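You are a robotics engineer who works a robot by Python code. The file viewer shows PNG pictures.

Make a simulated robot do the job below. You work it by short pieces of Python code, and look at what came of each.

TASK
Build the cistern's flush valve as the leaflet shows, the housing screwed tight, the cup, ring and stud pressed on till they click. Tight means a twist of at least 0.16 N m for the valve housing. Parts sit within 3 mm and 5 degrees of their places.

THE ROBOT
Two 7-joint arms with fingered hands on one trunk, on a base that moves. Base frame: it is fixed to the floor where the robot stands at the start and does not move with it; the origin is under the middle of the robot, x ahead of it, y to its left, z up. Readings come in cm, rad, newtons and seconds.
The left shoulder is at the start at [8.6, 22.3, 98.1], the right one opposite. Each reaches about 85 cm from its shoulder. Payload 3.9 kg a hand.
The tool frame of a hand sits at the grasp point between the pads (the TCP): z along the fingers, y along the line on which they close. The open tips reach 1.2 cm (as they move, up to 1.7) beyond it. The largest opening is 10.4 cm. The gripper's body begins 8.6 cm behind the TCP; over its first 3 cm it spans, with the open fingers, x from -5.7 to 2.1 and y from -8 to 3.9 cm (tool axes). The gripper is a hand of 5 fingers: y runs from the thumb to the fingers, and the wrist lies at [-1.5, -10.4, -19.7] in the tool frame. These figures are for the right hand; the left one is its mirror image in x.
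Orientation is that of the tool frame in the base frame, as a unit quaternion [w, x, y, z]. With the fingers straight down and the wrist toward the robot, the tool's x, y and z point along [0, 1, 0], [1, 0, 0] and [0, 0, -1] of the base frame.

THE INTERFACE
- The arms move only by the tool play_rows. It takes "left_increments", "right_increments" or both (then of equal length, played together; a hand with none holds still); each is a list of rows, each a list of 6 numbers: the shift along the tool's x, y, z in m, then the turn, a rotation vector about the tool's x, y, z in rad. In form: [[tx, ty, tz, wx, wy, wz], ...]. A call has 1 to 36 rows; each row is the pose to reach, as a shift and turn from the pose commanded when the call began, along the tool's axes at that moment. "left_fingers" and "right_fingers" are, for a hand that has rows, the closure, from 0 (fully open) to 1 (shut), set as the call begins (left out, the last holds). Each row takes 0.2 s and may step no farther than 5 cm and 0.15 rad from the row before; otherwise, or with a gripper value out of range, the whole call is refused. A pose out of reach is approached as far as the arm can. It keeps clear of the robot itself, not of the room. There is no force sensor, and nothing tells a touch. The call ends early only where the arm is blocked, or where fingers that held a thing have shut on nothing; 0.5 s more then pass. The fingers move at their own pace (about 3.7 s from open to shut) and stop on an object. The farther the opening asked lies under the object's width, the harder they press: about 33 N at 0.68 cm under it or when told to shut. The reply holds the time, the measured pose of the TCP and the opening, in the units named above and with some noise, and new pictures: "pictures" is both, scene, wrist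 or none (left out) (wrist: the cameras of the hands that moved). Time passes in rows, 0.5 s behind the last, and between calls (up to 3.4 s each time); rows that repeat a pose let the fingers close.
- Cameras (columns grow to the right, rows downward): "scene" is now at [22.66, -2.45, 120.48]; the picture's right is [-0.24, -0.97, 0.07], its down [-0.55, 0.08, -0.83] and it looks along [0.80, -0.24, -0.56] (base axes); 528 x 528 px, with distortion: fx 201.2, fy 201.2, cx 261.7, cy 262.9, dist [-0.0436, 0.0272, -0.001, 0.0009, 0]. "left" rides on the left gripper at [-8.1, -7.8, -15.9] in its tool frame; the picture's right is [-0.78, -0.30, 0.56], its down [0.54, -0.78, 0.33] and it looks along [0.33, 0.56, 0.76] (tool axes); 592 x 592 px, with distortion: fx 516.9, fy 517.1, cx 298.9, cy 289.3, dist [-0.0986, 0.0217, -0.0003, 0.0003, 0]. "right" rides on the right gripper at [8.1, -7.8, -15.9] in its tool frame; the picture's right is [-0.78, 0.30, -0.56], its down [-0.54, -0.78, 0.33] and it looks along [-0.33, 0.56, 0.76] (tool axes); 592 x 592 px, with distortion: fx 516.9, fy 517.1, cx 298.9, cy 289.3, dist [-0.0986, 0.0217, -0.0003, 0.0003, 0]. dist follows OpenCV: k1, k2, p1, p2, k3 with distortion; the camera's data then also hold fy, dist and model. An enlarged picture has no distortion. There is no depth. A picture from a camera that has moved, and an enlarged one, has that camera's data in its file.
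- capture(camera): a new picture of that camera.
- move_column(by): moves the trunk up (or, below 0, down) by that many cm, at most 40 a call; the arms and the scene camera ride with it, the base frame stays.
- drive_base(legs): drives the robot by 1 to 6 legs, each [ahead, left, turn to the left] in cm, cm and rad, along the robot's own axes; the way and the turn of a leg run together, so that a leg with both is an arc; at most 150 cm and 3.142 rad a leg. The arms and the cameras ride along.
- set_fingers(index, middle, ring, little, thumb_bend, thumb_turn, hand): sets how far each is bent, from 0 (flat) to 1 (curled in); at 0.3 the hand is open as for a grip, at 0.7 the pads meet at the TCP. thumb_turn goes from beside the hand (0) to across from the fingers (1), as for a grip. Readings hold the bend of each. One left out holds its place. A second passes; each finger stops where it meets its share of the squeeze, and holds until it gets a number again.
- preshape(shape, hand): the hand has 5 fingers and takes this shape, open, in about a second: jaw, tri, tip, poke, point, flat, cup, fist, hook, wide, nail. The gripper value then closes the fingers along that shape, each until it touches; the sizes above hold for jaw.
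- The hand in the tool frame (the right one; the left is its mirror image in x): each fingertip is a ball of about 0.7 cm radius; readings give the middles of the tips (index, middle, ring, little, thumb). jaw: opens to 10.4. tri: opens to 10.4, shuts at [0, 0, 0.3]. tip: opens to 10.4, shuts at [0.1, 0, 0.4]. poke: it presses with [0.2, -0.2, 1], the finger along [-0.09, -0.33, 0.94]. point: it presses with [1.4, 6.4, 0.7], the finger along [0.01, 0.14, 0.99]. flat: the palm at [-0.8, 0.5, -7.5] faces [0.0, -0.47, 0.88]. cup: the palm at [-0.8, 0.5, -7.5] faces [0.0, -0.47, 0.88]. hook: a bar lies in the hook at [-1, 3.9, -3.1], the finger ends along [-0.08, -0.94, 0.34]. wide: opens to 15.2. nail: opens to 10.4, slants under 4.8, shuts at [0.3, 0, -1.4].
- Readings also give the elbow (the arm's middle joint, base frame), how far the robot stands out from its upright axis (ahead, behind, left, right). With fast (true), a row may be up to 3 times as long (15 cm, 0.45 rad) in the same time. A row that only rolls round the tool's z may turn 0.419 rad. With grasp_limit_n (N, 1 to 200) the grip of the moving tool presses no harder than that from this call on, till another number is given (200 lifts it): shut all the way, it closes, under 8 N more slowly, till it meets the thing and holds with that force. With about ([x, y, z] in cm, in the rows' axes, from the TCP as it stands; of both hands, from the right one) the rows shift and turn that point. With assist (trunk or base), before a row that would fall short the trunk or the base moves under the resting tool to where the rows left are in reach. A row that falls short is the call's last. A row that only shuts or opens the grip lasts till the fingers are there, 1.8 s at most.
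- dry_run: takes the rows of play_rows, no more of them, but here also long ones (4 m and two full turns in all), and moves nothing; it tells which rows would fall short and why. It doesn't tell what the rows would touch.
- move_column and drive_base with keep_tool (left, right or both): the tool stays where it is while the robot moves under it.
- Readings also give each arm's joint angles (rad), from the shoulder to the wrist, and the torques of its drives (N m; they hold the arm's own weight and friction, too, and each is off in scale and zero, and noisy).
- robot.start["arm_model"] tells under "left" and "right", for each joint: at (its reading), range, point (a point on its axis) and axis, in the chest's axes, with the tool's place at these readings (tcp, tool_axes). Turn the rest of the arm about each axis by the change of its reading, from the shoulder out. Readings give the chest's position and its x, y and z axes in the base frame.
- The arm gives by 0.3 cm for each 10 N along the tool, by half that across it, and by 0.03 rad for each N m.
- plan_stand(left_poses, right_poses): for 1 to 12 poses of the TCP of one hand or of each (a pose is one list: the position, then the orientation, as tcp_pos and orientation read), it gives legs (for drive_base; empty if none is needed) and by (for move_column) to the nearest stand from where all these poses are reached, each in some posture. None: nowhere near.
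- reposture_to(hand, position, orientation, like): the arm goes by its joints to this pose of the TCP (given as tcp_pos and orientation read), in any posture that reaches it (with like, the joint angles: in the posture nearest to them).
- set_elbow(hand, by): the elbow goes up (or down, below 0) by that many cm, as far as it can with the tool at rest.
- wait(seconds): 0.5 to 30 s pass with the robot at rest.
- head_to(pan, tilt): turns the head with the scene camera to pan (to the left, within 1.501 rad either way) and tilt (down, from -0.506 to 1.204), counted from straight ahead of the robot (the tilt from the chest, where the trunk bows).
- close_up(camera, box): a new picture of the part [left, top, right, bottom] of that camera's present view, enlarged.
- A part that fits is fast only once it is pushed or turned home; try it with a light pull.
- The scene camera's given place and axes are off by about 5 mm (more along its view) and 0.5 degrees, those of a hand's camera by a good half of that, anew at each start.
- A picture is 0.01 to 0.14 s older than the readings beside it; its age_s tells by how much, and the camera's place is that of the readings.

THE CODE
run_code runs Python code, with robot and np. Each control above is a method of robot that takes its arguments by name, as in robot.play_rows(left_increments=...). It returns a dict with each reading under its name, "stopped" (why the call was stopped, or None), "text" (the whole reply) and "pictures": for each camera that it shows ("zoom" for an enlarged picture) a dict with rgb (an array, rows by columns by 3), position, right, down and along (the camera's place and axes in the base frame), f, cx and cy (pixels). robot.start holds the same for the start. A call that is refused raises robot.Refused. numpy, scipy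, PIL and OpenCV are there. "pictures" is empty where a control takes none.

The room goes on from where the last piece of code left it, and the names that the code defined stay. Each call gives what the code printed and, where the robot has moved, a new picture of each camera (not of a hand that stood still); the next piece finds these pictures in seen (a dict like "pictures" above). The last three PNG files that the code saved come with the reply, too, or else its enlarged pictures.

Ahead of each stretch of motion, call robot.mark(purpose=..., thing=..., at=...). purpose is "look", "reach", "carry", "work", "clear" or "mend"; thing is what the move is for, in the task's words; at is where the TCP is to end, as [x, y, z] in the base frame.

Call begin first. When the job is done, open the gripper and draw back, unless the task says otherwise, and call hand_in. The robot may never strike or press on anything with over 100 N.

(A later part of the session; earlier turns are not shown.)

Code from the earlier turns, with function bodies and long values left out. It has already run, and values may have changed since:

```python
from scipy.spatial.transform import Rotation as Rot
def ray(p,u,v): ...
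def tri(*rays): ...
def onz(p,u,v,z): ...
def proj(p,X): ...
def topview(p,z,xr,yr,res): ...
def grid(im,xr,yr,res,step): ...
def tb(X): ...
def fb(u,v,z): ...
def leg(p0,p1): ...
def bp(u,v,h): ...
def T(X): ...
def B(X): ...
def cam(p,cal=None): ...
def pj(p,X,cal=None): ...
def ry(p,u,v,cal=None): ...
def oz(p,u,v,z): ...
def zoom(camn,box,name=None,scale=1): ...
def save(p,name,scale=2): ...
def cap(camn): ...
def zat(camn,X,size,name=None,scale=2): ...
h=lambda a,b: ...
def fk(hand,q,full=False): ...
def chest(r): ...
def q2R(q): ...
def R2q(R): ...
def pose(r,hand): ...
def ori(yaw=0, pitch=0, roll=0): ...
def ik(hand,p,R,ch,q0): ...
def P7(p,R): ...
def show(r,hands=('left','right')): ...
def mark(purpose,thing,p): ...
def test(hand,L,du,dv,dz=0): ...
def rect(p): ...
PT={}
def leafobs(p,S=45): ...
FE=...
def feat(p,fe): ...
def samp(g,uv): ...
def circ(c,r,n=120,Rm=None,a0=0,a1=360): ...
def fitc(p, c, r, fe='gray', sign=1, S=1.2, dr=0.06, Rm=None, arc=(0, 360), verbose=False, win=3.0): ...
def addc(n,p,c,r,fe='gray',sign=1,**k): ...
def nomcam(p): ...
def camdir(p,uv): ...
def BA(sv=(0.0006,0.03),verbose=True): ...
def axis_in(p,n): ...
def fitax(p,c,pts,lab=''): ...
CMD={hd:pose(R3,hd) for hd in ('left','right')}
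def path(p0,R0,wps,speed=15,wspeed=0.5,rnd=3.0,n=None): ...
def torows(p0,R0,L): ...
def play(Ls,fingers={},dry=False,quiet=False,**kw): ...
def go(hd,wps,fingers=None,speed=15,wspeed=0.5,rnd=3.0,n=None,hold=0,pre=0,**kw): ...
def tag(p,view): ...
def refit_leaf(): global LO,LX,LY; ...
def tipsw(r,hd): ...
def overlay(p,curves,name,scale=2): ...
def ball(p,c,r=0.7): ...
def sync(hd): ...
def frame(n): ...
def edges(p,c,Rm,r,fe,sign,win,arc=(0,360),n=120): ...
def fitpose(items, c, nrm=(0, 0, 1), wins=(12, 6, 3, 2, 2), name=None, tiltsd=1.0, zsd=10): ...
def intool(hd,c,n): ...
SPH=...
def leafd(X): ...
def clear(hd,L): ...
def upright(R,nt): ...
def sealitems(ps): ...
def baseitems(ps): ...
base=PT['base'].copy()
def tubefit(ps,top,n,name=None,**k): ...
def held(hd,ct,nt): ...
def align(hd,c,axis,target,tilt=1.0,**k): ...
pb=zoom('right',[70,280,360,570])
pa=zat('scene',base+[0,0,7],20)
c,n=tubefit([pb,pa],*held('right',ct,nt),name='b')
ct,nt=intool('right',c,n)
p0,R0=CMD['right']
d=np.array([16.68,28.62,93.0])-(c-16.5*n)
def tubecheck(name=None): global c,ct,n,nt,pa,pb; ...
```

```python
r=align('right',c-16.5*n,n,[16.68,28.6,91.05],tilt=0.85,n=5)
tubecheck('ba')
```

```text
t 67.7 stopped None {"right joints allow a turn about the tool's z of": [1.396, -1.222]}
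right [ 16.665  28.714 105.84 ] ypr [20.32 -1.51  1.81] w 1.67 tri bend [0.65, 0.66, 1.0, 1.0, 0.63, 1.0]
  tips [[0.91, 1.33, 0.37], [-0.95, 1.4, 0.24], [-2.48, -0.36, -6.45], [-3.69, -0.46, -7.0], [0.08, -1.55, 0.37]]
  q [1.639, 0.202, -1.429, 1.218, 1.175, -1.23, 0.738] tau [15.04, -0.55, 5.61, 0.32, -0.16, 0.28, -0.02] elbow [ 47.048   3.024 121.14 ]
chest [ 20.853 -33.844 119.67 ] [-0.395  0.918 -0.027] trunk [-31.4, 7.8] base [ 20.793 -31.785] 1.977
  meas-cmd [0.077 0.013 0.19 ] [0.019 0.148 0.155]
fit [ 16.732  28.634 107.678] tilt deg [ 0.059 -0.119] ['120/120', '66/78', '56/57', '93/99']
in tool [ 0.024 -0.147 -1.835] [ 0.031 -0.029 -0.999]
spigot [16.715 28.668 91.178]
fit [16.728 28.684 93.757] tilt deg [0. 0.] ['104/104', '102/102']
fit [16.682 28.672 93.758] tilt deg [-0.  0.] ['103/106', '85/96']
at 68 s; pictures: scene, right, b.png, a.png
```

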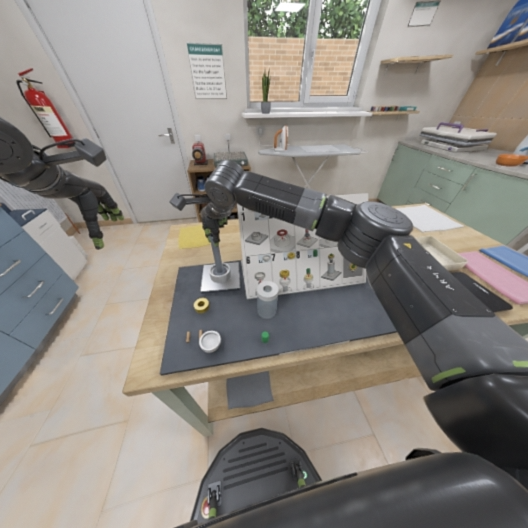

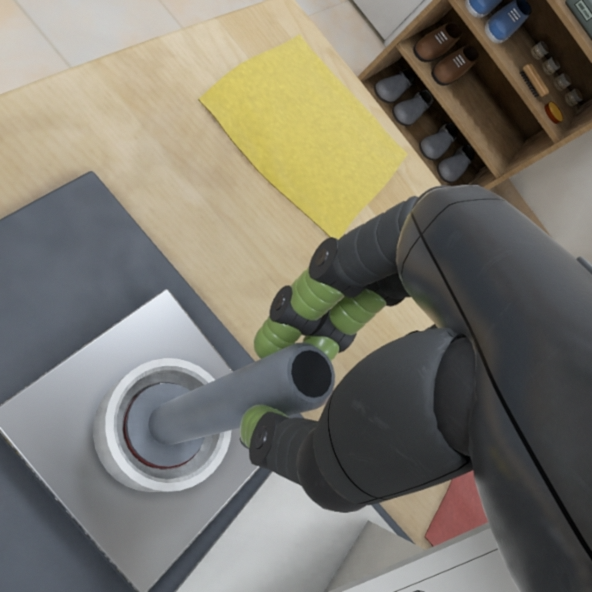

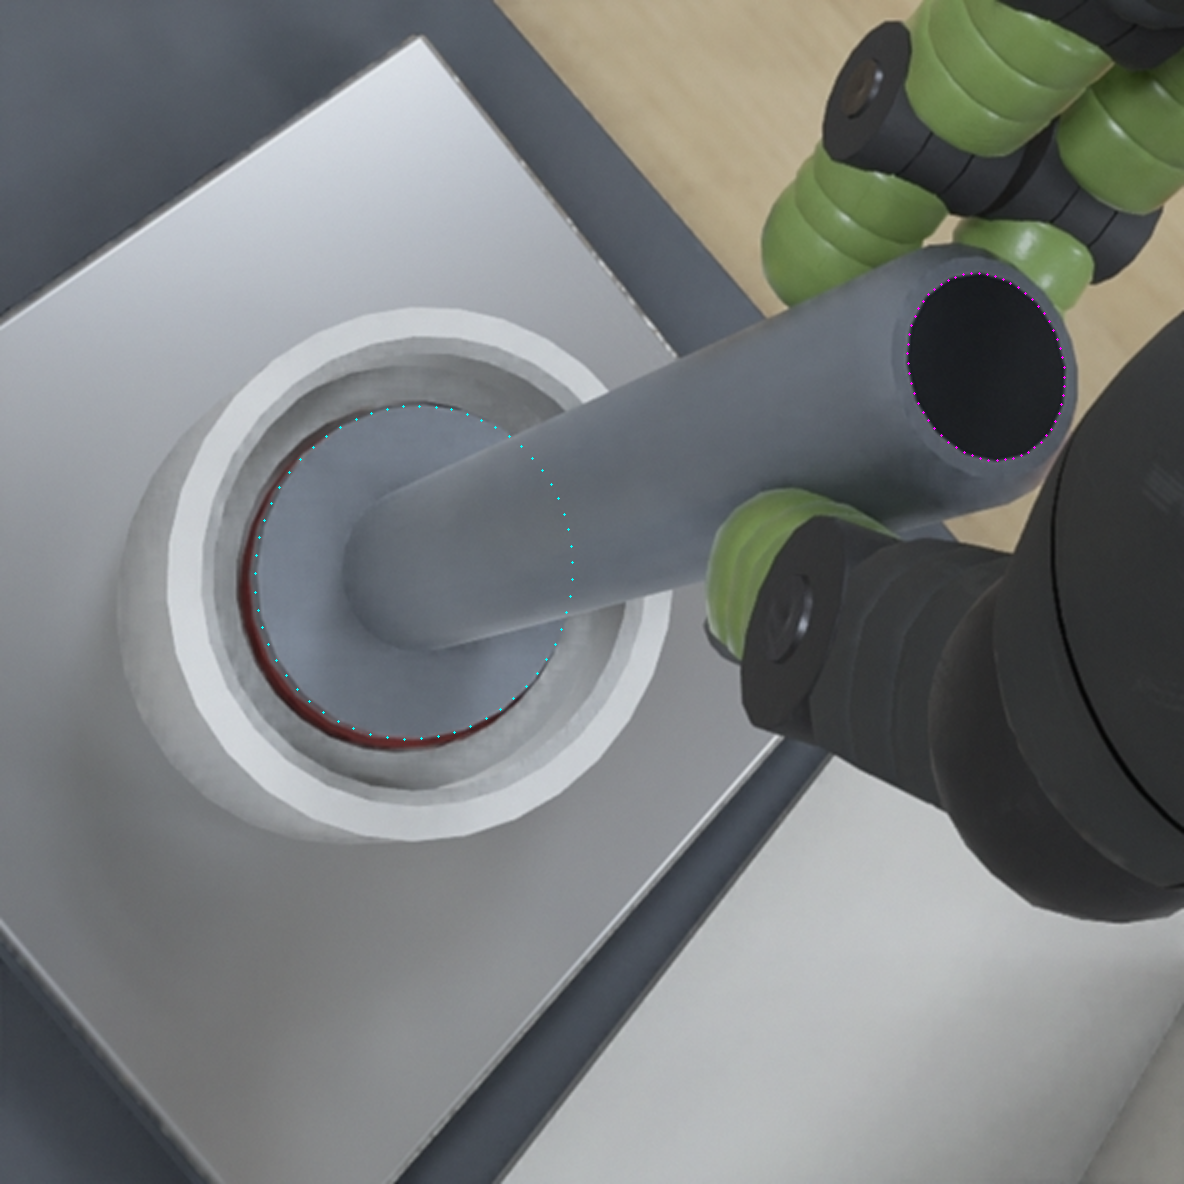

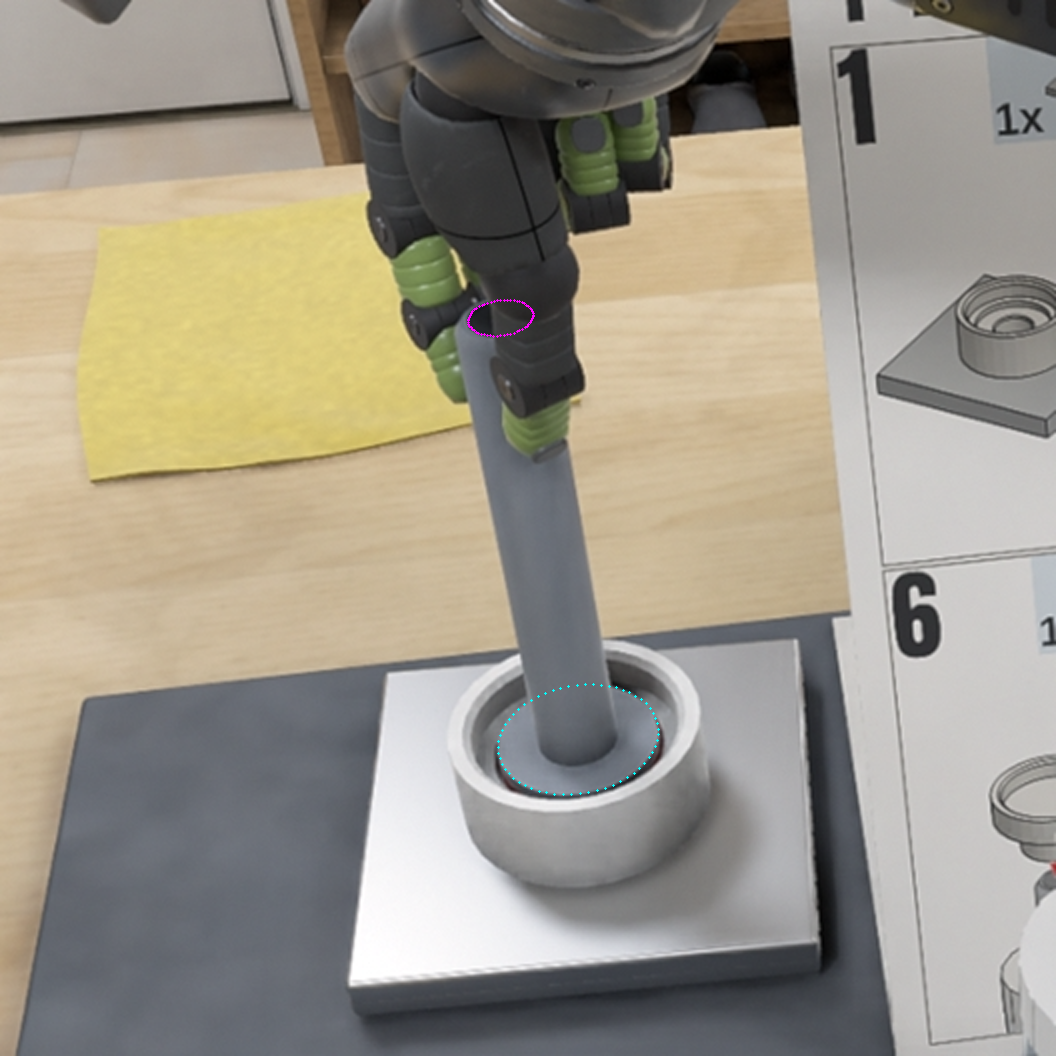

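```python
p0,R0=CMD['right']
mark('clear','grey tube',p0+[0,0,5])
r=play({'right':[(p0+[0,0,z],R0) for z in (0.1,0.15,0.2,0.4,1.2,2.6,4.2,5.2)]},{'right':0.5})
pb=tag(zoom('right',[40,290,330,580]),'right10'); pa=zat('scene',base+[0,0,7],20)
c,n=tubefit([pb,pa],c,n,name='a'); TT=c.copy()
ch=chest(r)
SPH0=list(SPH)
SPH=[((0.8,4.6,-3.8),1.2),((-1,4.8,-3.8),1.2),((-4.2,3,-4.5),1.2),((0,3.8,0),1),((0.5,3,-8),2.2),((-4,2.5,-8.5),2),((-3.6,-1.5,-11),2.4),((0,-4,-6),2.4),((0,-4,0),1.1),((-1.5,-5.5,-14),4.2),((-1.5,-10.4,-19.7),6.3),((8.5,-8.5,-17),2.3)]
for y in (-30,-45,-60,-75,-90):
    R=ori(y,0,30); print(y); clear('right',[(np.r_[base[:2],z],R) for z in np.arange(96,113)])
    for z in (96,112):
        q,e=ik('right',np.r_[base[:2],z],R,ch,np.array(r['right_joint angles'])); print('  ',np.round(q,2),round(e,2),np.round(ch[1]@fk('right',q,True)[2][3]+ch[0]))
    q,e=ik('right',PT['float']-[0,0,1],R,ch,np.array(r['right_joint angles'])); print('   pick',np.round(q,2),round(e,2))
```

```text
t 69.8 stopped None {"right joints allow a turn about the tool's z of": [1.222, -1.047]}
right [ 16.593  28.668 110.91 ] ypr [20.21 -1.56  1.7 ] w 5.11 tri bend [0.51, 0.5, 0.95, 0.96, 0.5, 1.0]
  tips [[0.95, 3.23, 0.37], [-0.83, 3.24, 0.34], [-2.55, -0.71, -5.48], [-3.67, -0.83, -6.18], [-0.04, -3.4, 0.32]]
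  q [1.719, 0.178, -1.398, 1.161, 1.243, -1.293, 0.691] tau [17.5, 0.77, 6.78, 0.46, -0.31, 0.41, 0.05] elbow [ 45.997   2.82  124.35 ]
chest [ 20.958 -33.822 119.9  ] [-0.395  0.918 -0.026] trunk [-31.4, 7.8] base [ 20.793 -31.785] 1.977
  meas-cmd [ 0.004 -0.033  0.06 ] [0.016 0.032 0.05 ]
fit [ 16.715  28.636 107.747] tilt deg [-0.017  0.214] ['120/120', '88/92', '98/101', '92/96']
-30
leaflet clearance (cm,row,sphere) (np.float64(-1.8), 4, 5)
   [ 1.2   0.23 -1.25  1.47  0.44 -1.37  1.88] 0.0 [ 48.   1. 108.]
   [ 1.73  0.26 -1.49  1.47  0.94 -1.38  1.97] 0.0 [ 49.   3. 124.]
   pick [ 1.28  1.86 -1.73  1.73  2.02 -0.33  0.23] 0.0
-45
leaflet clearance (cm,row,sphere) (np.float64(-1.4), 1, 5)
   [ 1.23  0.13 -1.29  1.4   0.38 -1.56  2.12] 0.0 [ 45.   1. 109.]
   [ 1.81  0.16 -1.6   1.4   0.98 -1.52  2.24] 0.0 [ 45.   3. 127.]
   pick [ 0.9   1.89 -1.48  1.88  0.85 -0.23  1.66] 0.0
-60
leaflet clearance (cm,row,sphere) (np.float64(0.1), 0, 5)
   [ 1.29  0.02 -1.37  1.27  0.41 -1.72  2.35] 0.0 [ 41.   2. 110.]
   [ 1.88  0.02 -1.71  1.26  1.08 -1.63  2.45] 0.0 [ 41.   2. 129.]
   pick [ 1.11  1.88 -1.62  2.    0.54 -0.56  2.1 ] 0.0
-75
leaflet clearance (cm,row,sphere) (np.float64(1.3), 7, 1)
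   [ 1.37 -0.11 -1.46  1.06  0.53 -1.81  2.57] 0.0 [ 37.   2. 113.]
   [ 1.91 -0.13 -1.79  1.05  1.2  -1.74  2.59] 0.0 [ 36.   1. 129.]
   pick [ 1.13  1.82 -1.61  2.08  0.47 -0.88  2.38] 0.0
-90
leaflet clearance (cm,row,sphere) (np.float64(1.9), 4, 1)
   [ 1.41 -0.28 -1.5   0.73  0.61 -1.86  2.7 ] 0.0 [ 31.   1. 114.]
   [ 1.86 -0.3  -1.79  0.72  1.21 -1.88  2.64] 0.0 [ 31.  -0. 128.]
   pick [ 1.03  1.72 -1.48  2.11  0.5  -1.18  2.59] 0.0
at 70 s; pictures: scene, right, a.png
```

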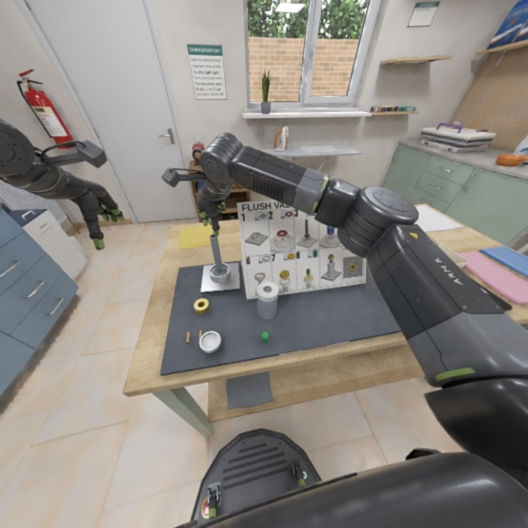

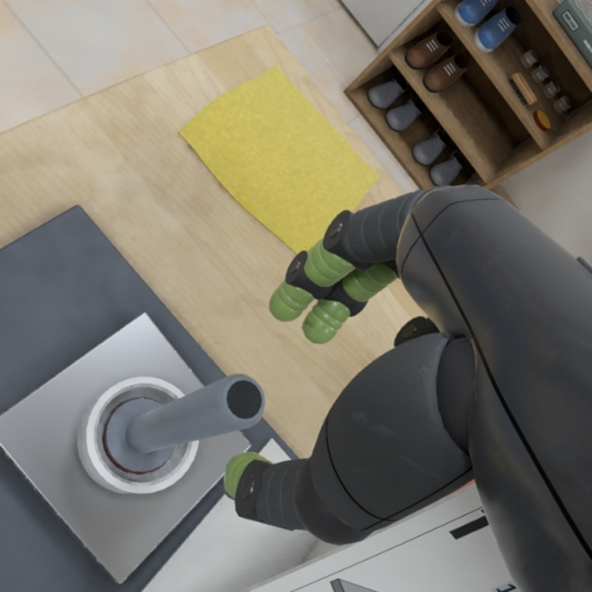

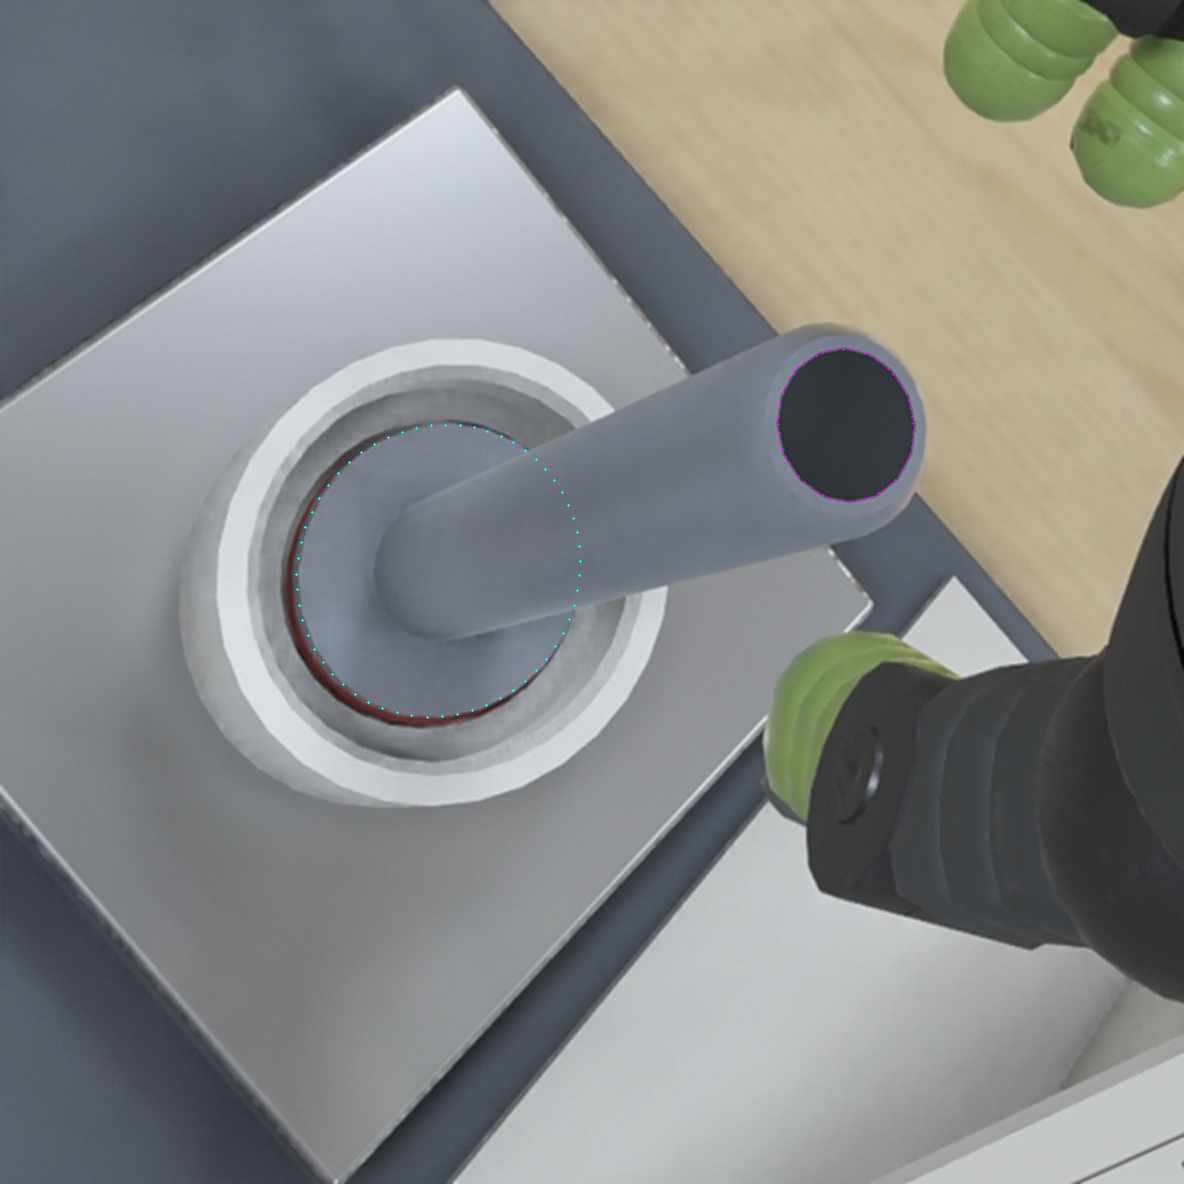

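```python
fl=PT['float'].copy(); sync('right'); Rg=ori(-20)
g=fl+[0,0,-0.75]-Rg@np.array([0,0.05,0])
mark('reach','blue float',g)
wps=[([20,19,113],ori(14)),([50,11,110],ori(-5)),(g+[-1,0.3,8],Rg),(g+[0,0,3],Rg)]
L=path(*CMD['right'],wps,speed=20,rnd=4); clear('right',L); print(len(L))
r=play({'right':L},{'right':0.38})
pb=tag(zat('right',fl,6,'b'),'right11'); i=addc('float',pb,fl,2.288,'green',S=0.4)
```

```text
leaflet clearance (cm,row,sphere) (np.float64(3.2), 1, 2)
25
t 75.8 stopped None {"right joints allow a turn about the tool's z of": [2.618, -3.142]}
right [76.027  5.251 95.1  ] ypr [-19.74  -0.23  -0.11] w 6.21 tri bend [0.45, 0.45, 0.95, 0.96, 0.47, 1.0]
  tips [[0.86, 3.86, 0.4], [-0.84, 3.9, 0.41], [-2.55, -0.71, -5.48], [-3.7, -0.74, -6.26], [0.06, -4.05, 0.24]]
  q [1.463, 1.819, -1.621, 1.916, 1.168, -0.841, 0.639] tau [3.47, 1.5, 7.71, 0.45, -0.32, 0.44, 0.07] elbow [ 75.404 -35.082 120.4  ]
chest [ 21.113 -34.11  119.91 ] [-0.395  0.918 -0.024] trunk [-31.4, 7.8] base [ 20.793 -31.785] 1.977
  meas-cmd [-0.026  0.069 -0.057] [-0.255 -0.025  0.262]
float right11 [76.032  5.214 92.907] r 2.300 n 89 med 0.23
at 76 s; pictures: scene, right, b.png
```

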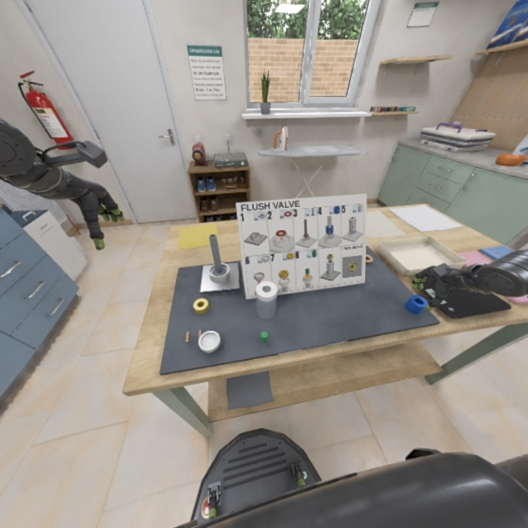

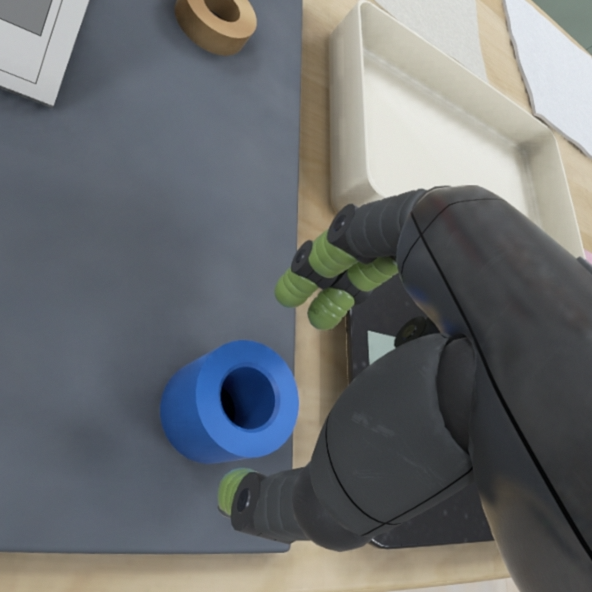

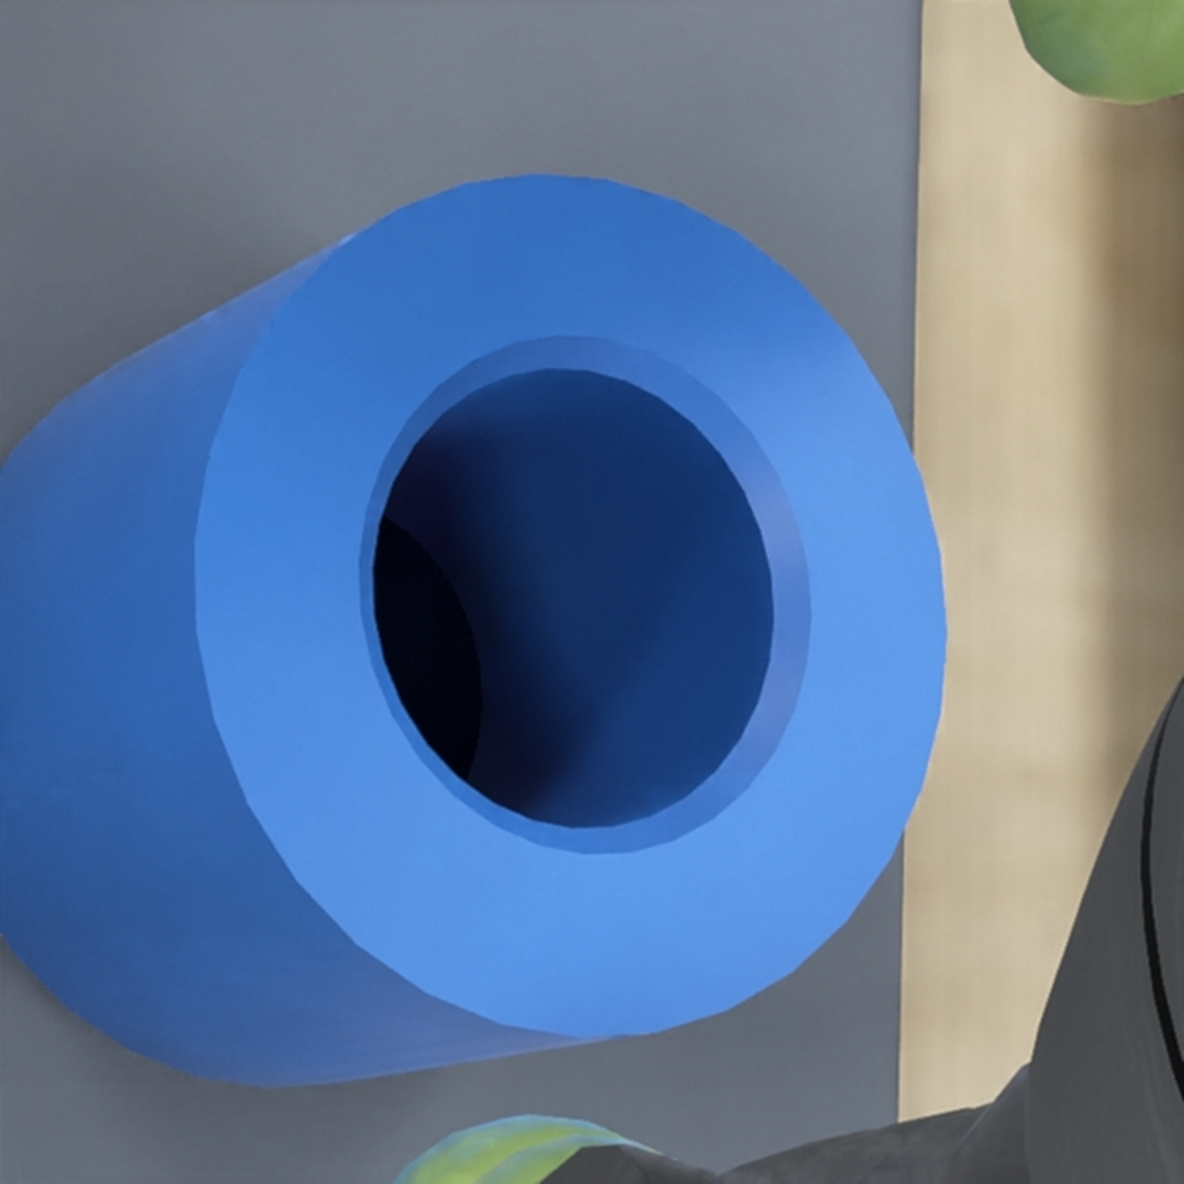

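```python
sync('right')
r=go('right',[(g,Rg)],speed=6,quiet=True)
r=play({'right':[CMD['right']]},{'right':1.0},grasp_limit_n=10)
ct,nt=intool('right',fl,np.array([0,0,1.]))
mark('carry','blue float onto the tube',np.r_[TT[:2],102])
p0,R0=CMD['right']; r=go('right',[(p0+[-0.5,0.2,4],R0)],speed=8)
FE['br']=lambda a:a[...,2]-a[...,0]
def floatfit(ps,c,n,name=None,**k):
    it=[]
    for p in ps: it+=[(p,0,2.288,'blue',1,'all'),(p,-0.14,1.225,'blue',-1,'all'),(p,-3.8,2.288,'br',1,'near')]
    return fitpose(it,c,n,name=name,**k)
c,n=held('right',ct,nt); pb=zat('right',c-n*1.5,8); pa=zat('scene',c,8)
c,n=floatfit([pb,pa],c,n,'ba'); intool('right',c,n)
```

```text
t 79.1 stopped None {"right joints allow a turn about the tool's z of": [2.618, -3.142]}
right [76.245  5.337 92.18 ] ypr [-20.2   -0.34   0.  ] w 3.85 tri bend [0.55, 0.57, 0.98, 1.0, 0.55, 1.0]
  tips [[0.84, 2.6, 0.37], [-0.76, 2.34, 0.43], [-2.52, -0.71, -6.15], [-3.56, -0.77, -6.8], [-0.15, -2.92, 0.35]]
  q [1.422, 1.799, -1.684, 1.897, 1.098, -0.752, 0.71] tau [3.22, 2.33, 7.37, 0.39, -0.27, 0.47, 0.06] elbow [ 75.846 -33.869 120.38 ]
chest [ 21.116 -34.101 119.91 ] [-0.395  0.918 -0.024] trunk [-31.4, 7.8] base [ 20.793 -31.785] 1.977
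  meas-cmd [0.192 0.154 0.023] [-0.321  0.123 -0.196]
in tool [ 0.127 -0.166 -0.726] [ 0.    -0.006 -1.   ]
t 80.5 stopped None {"right joints allow a turn about the tool's z of": [2.618, -3.142]}
right [75.721  5.428 96.12 ] ypr [-20.31  -0.23   0.23] w 3.87 tri bend [0.55, 0.57, 1.0, 1.0, 0.54, 1.0]
  tips [[0.84, 2.6, 0.37], [-0.76, 2.34, 0.43], [-2.51, -0.49, -6.47], [-3.68, -0.59, -6.99], [-0.04, -2.9, 0.28]]
  q [1.527, 1.819, -1.648, 1.929, 1.161, -0.883, 0.651] tau [3.63, 0.4, 7.67, 0.59, -0.19, 0.44, 0.03] elbow [ 75.44  -35.074 120.17 ]
chest [ 21.222 -34.132 120.07 ] [-0.395  0.918 -0.023] trunk [-31.4, 7.8] base [ 20.793 -31.785] 1.977
  meas-cmd [ 0.168  0.045 -0.037] [-0.132  0.296 -0.31 ]
fit [75.578  5.455 96.938] tilt deg [-0.66   0.562] ['70/85', '112/115', '45/45', '44/71', '62/106', '33/46']
in tool [ 0.147 -0.027 -0.817] [ 0.018  0.001 -1.   ]
at 81 s; pictures: scene, right, b.png, a.png
```

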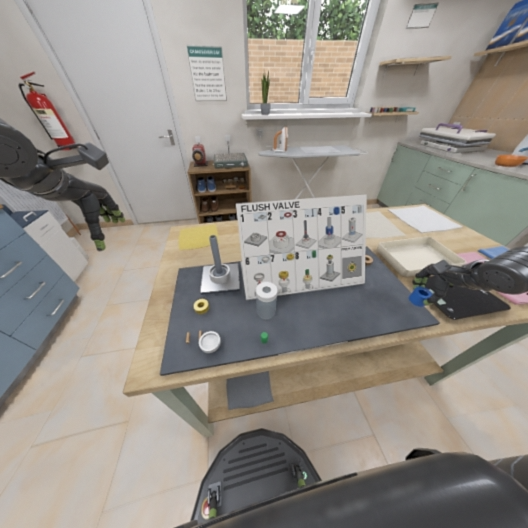

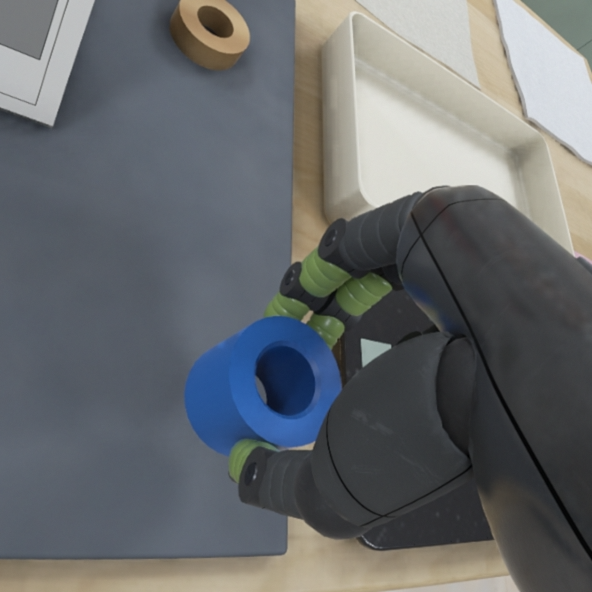

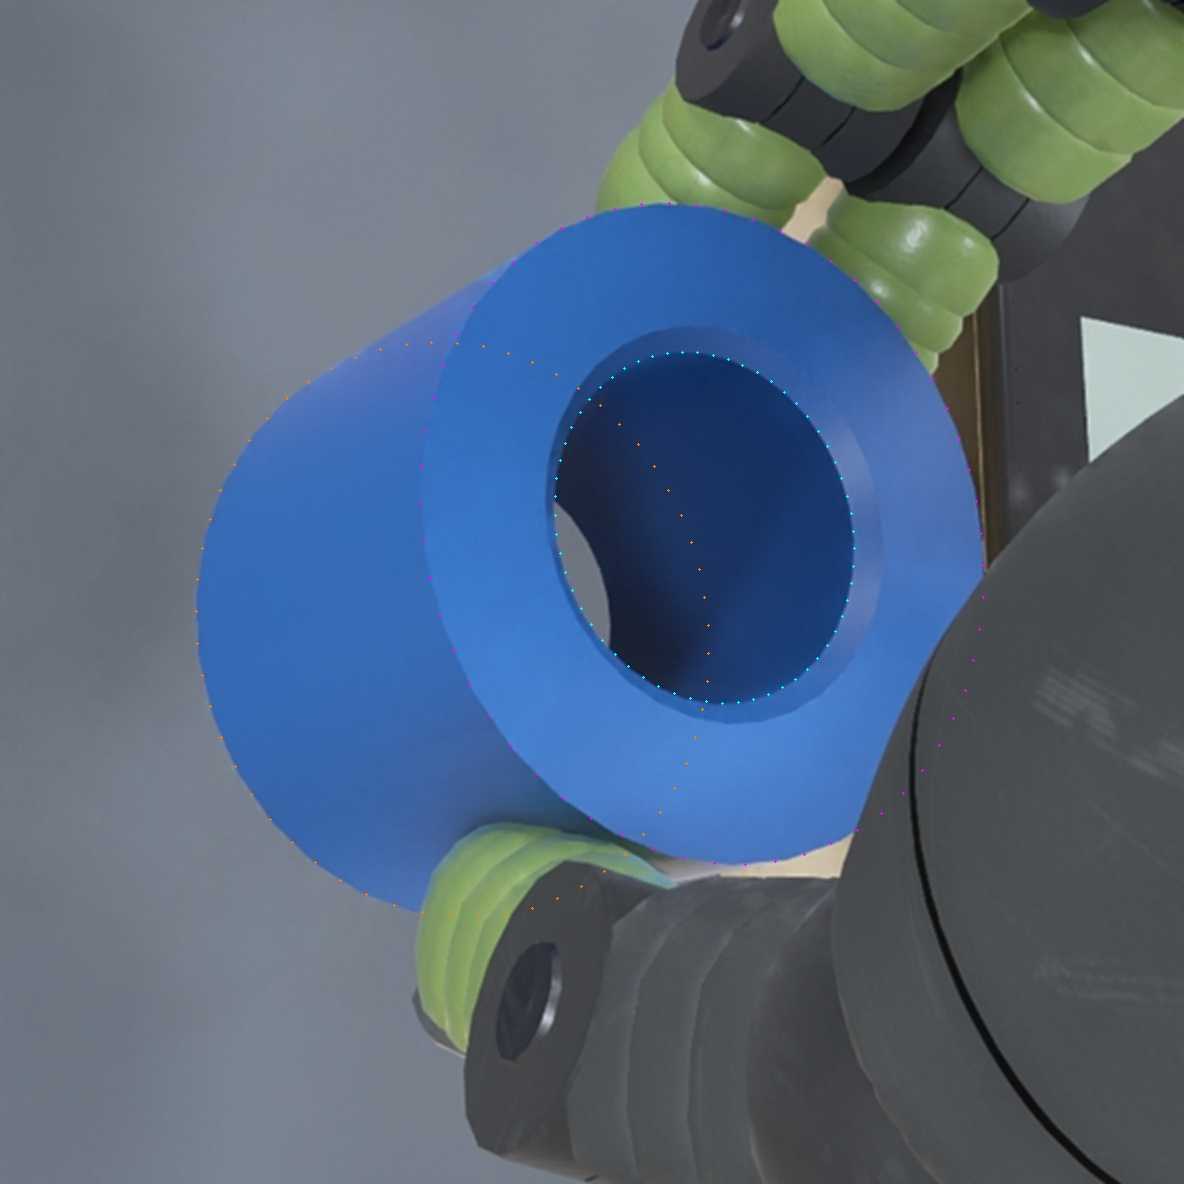

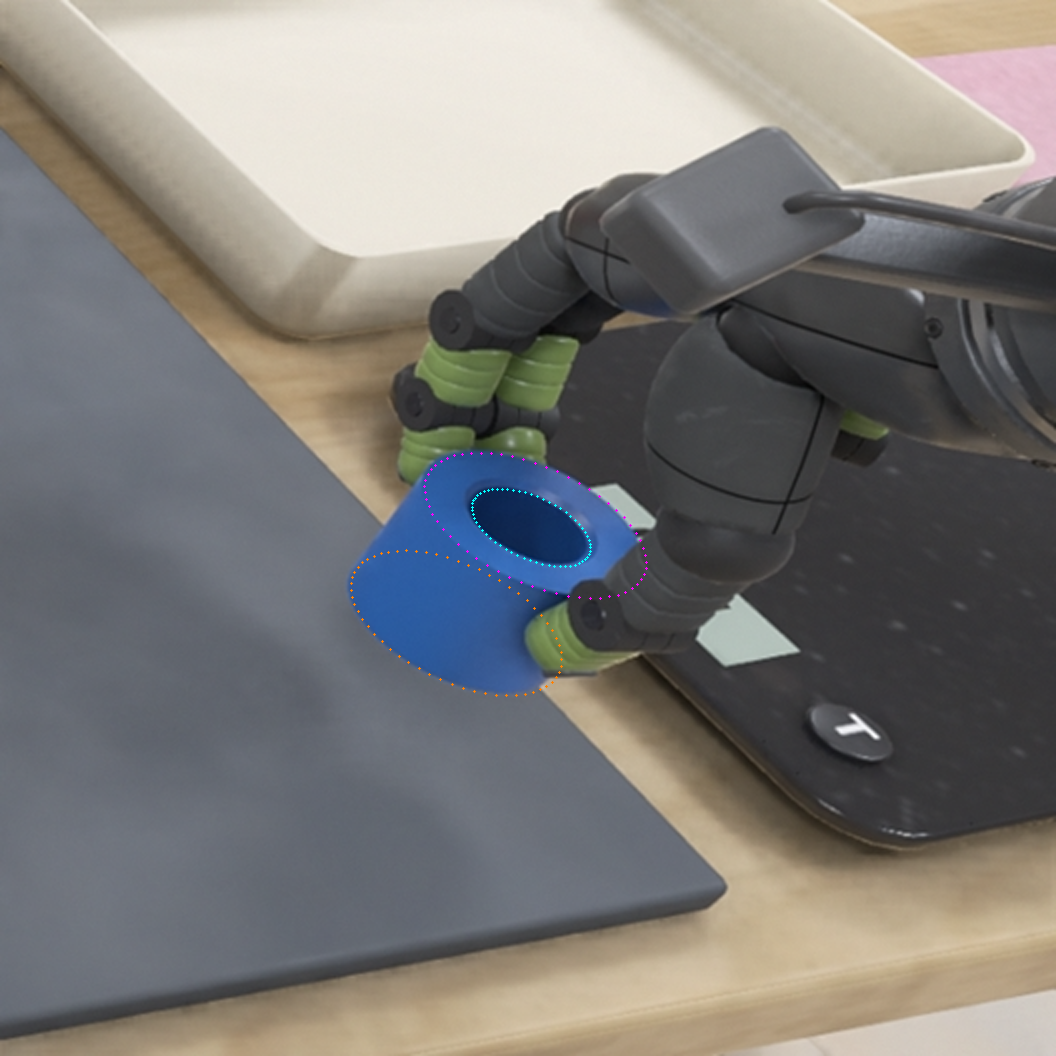

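```python
ct,nt=intool('right',c,n); sync('right')
Rb=upright(ori(15),nt); tgt=TT+[0,0,0.9+3.8]-Rb@ct
wps=[([62,9,108],ori(-10)),([28,16,116],ori(10)),(tgt+[0.5,-2.5,3],Rb),(tgt+[0,0,1.5],Rb),(tgt,Rb)]
L=path(*CMD['right'],wps,speed=18,rnd=2.5); clear('right',L); print(len(L))
r=play({'right':L})
def floatcheck(name=None):
    global c,n,ct,nt,pa,pb
    c,n=held('right',ct,nt); pb=zoom('right',[60,280,360,580]); pb2=zat('right',c-n*1.5,8); pa=zat('scene',base+[0,0,9],20)
    c,n=floatfit([pb2,pa],c,n,name); ct,nt=intool('right',c,n)
    print('bottom',c-3.8*n)
    for p in (pb,pa): fitpose(baseitems([p]),base,tiltsd=1e-4,zsd=1e-3,wins=(4,2))
floatcheck('ba')
```

```text
in tool [ 0.147 -0.027 -0.817] [ 0.018  0.001 -1.   ]
leaflet clearance (cm,row,sphere) (np.float64(3.1), 25, 2)
27
t 87.0 stopped None {"right joints allow a turn about the tool's z of": [1.222, -1.222]}
right [ 16.673  28.571 111.59 ] ypr [15.18  0.33  0.62] w 3.85 tri bend [0.55, 0.57, 1.0, 1.0, 0.55, 1.0]
  tips [[0.78, 2.55, 0.38], [-0.85, 2.4, 0.35], [-2.47, -0.36, -6.54], [-3.68, -0.59, -6.99], [-0.09, -2.96, 0.37]]
  q [1.735, 0.182, -1.415, 1.213, 1.175, -1.323, 0.824] tau [16.6, 0.5, 6.85, 0.05, -0.41, 0.42, 0.03] elbow [ 46.492   2.956 124.81 ]
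chest [ 20.853 -33.79  119.94 ] [-0.395  0.918 -0.025] trunk [-31.4, 7.8] base [ 20.793 -31.785] 1.977
  meas-cmd [-0.162 -0.126 -0.038] [ 0.358 -0.349  0.176]
fit [ 16.57   28.3   112.311] tilt deg [-0.994 -0.926] ['82/95', '60/115', '45/45', '53/86', '27/69', '34/50']
in tool [ 0.178 -0.231 -0.721] [ 0.032 -0.005 -0.999]
bottom [ 16.636  28.362 108.512]
fit [16.629 28.575 93.757] tilt deg [0. 0.] ['104/104', '102/102']
fit [16.699 28.679 93.758] tilt deg [-0.  0.] ['105/106', '86/98']
at 87 s; pictures: scene, right, b.png, a.png
```

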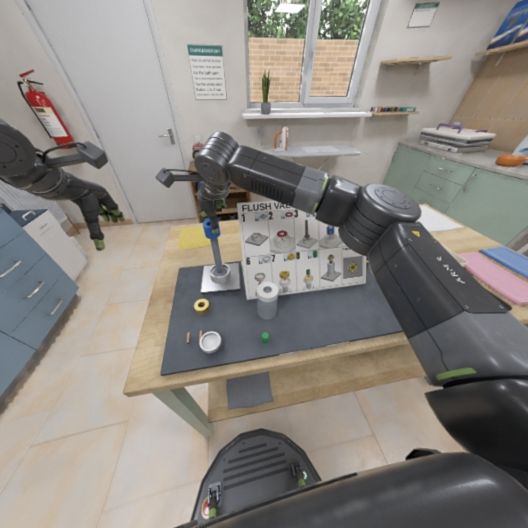

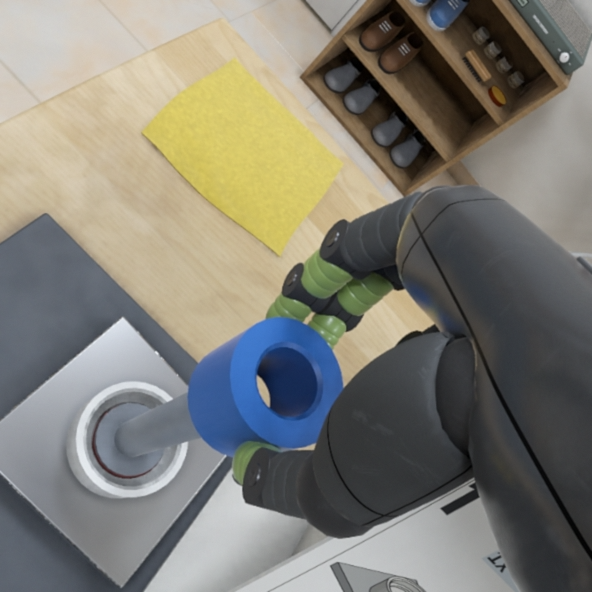

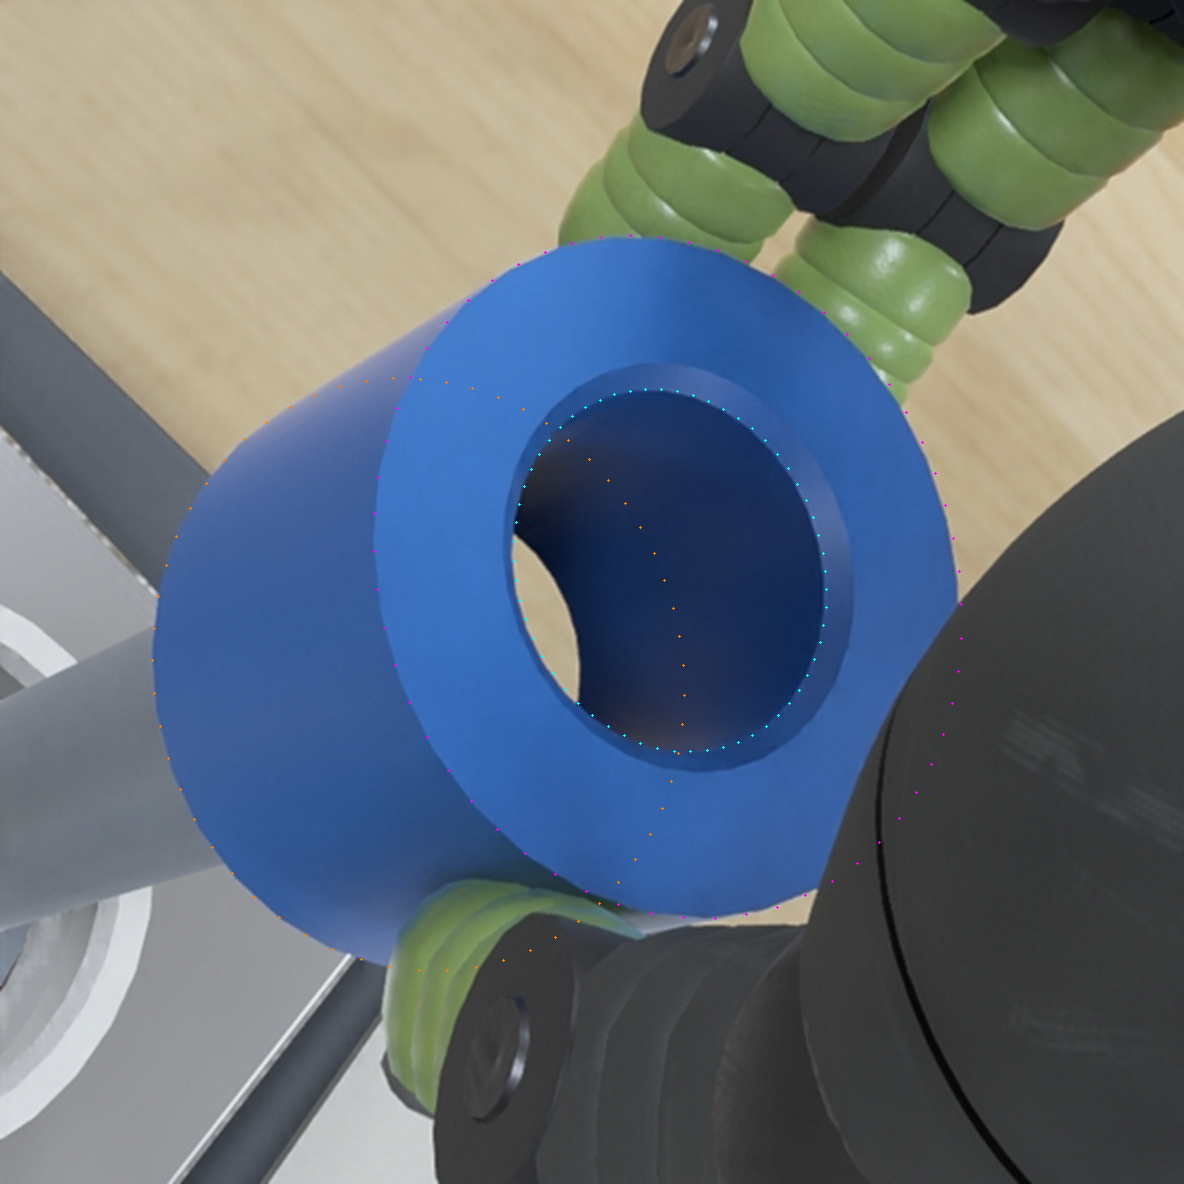

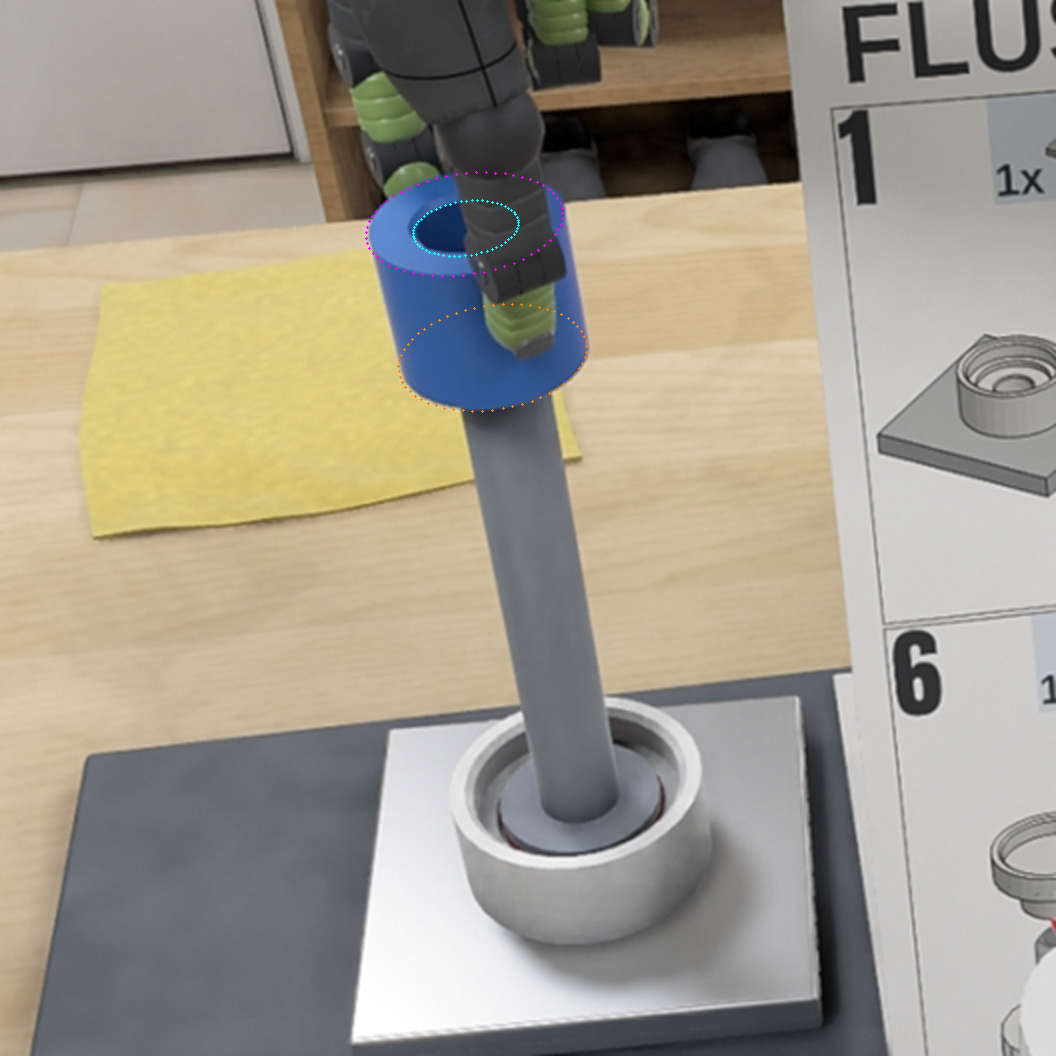

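```python
r=align('right',c-3.8*n+[0.03,0.06,0],n,[16.71,28.65,108.1],n=3,quiet=True)
p0,R0=CMD['right']; print(pose(r,'right')[0]-p0)
r=go('right',[(p0+[0,0,-1.2],R0)],n=4)
floatcheck('ba')
```

```text
[ 0.224 -0.202 -0.034]
t 89.3 stopped None {"right joints allow a turn about the tool's z of": [1.222, -1.222]}
right [ 16.957  28.824 109.9  ] ypr [15.07 -0.18  1.99] w 3.98 tri bend [0.55, 0.57, 1.0, 1.0, 0.54, 1.0]
  tips [[0.78, 2.55, 0.38], [-0.87, 2.47, 0.36], [-2.47, -0.36, -6.54], [-3.68, -0.59, -6.99], [-0.08, -2.82, 0.15]]
  q [1.698, 0.195, -1.415, 1.22, 1.168, -1.299, 0.827] tau [16.74, 0.68, 6.73, 0.34, -0.4, 0.48, 0.03] elbow [ 46.784   3.065 123.64 ]
chest [ 20.843 -33.787 119.93 ] [-0.395  0.918 -0.025] trunk [-31.4, 7.8] base [ 20.793 -31.785] 1.977
  meas-cmd [ 0.187 -0.025 -0.074] [ 0.075  0.204 -0.104]
fit [ 16.787  28.53  110.614] tilt deg [0.093 0.636] ['63/89', '120/120', '45/45', '64/81', '34/69', '40/50']
in tool [ 0.265 -0.242 -0.704] [ 0.03   0.007 -1.   ]
bottom [ 16.781  28.488 106.814]
fit [16.636 28.592 93.758] tilt deg [0. 0.] ['104/105', '102/102']
fit [16.685 28.683 93.758] tilt deg [-0.  0.] ['105/107', '87/100']
at 89 s; pictures: scene, right, b.png, a.png
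```

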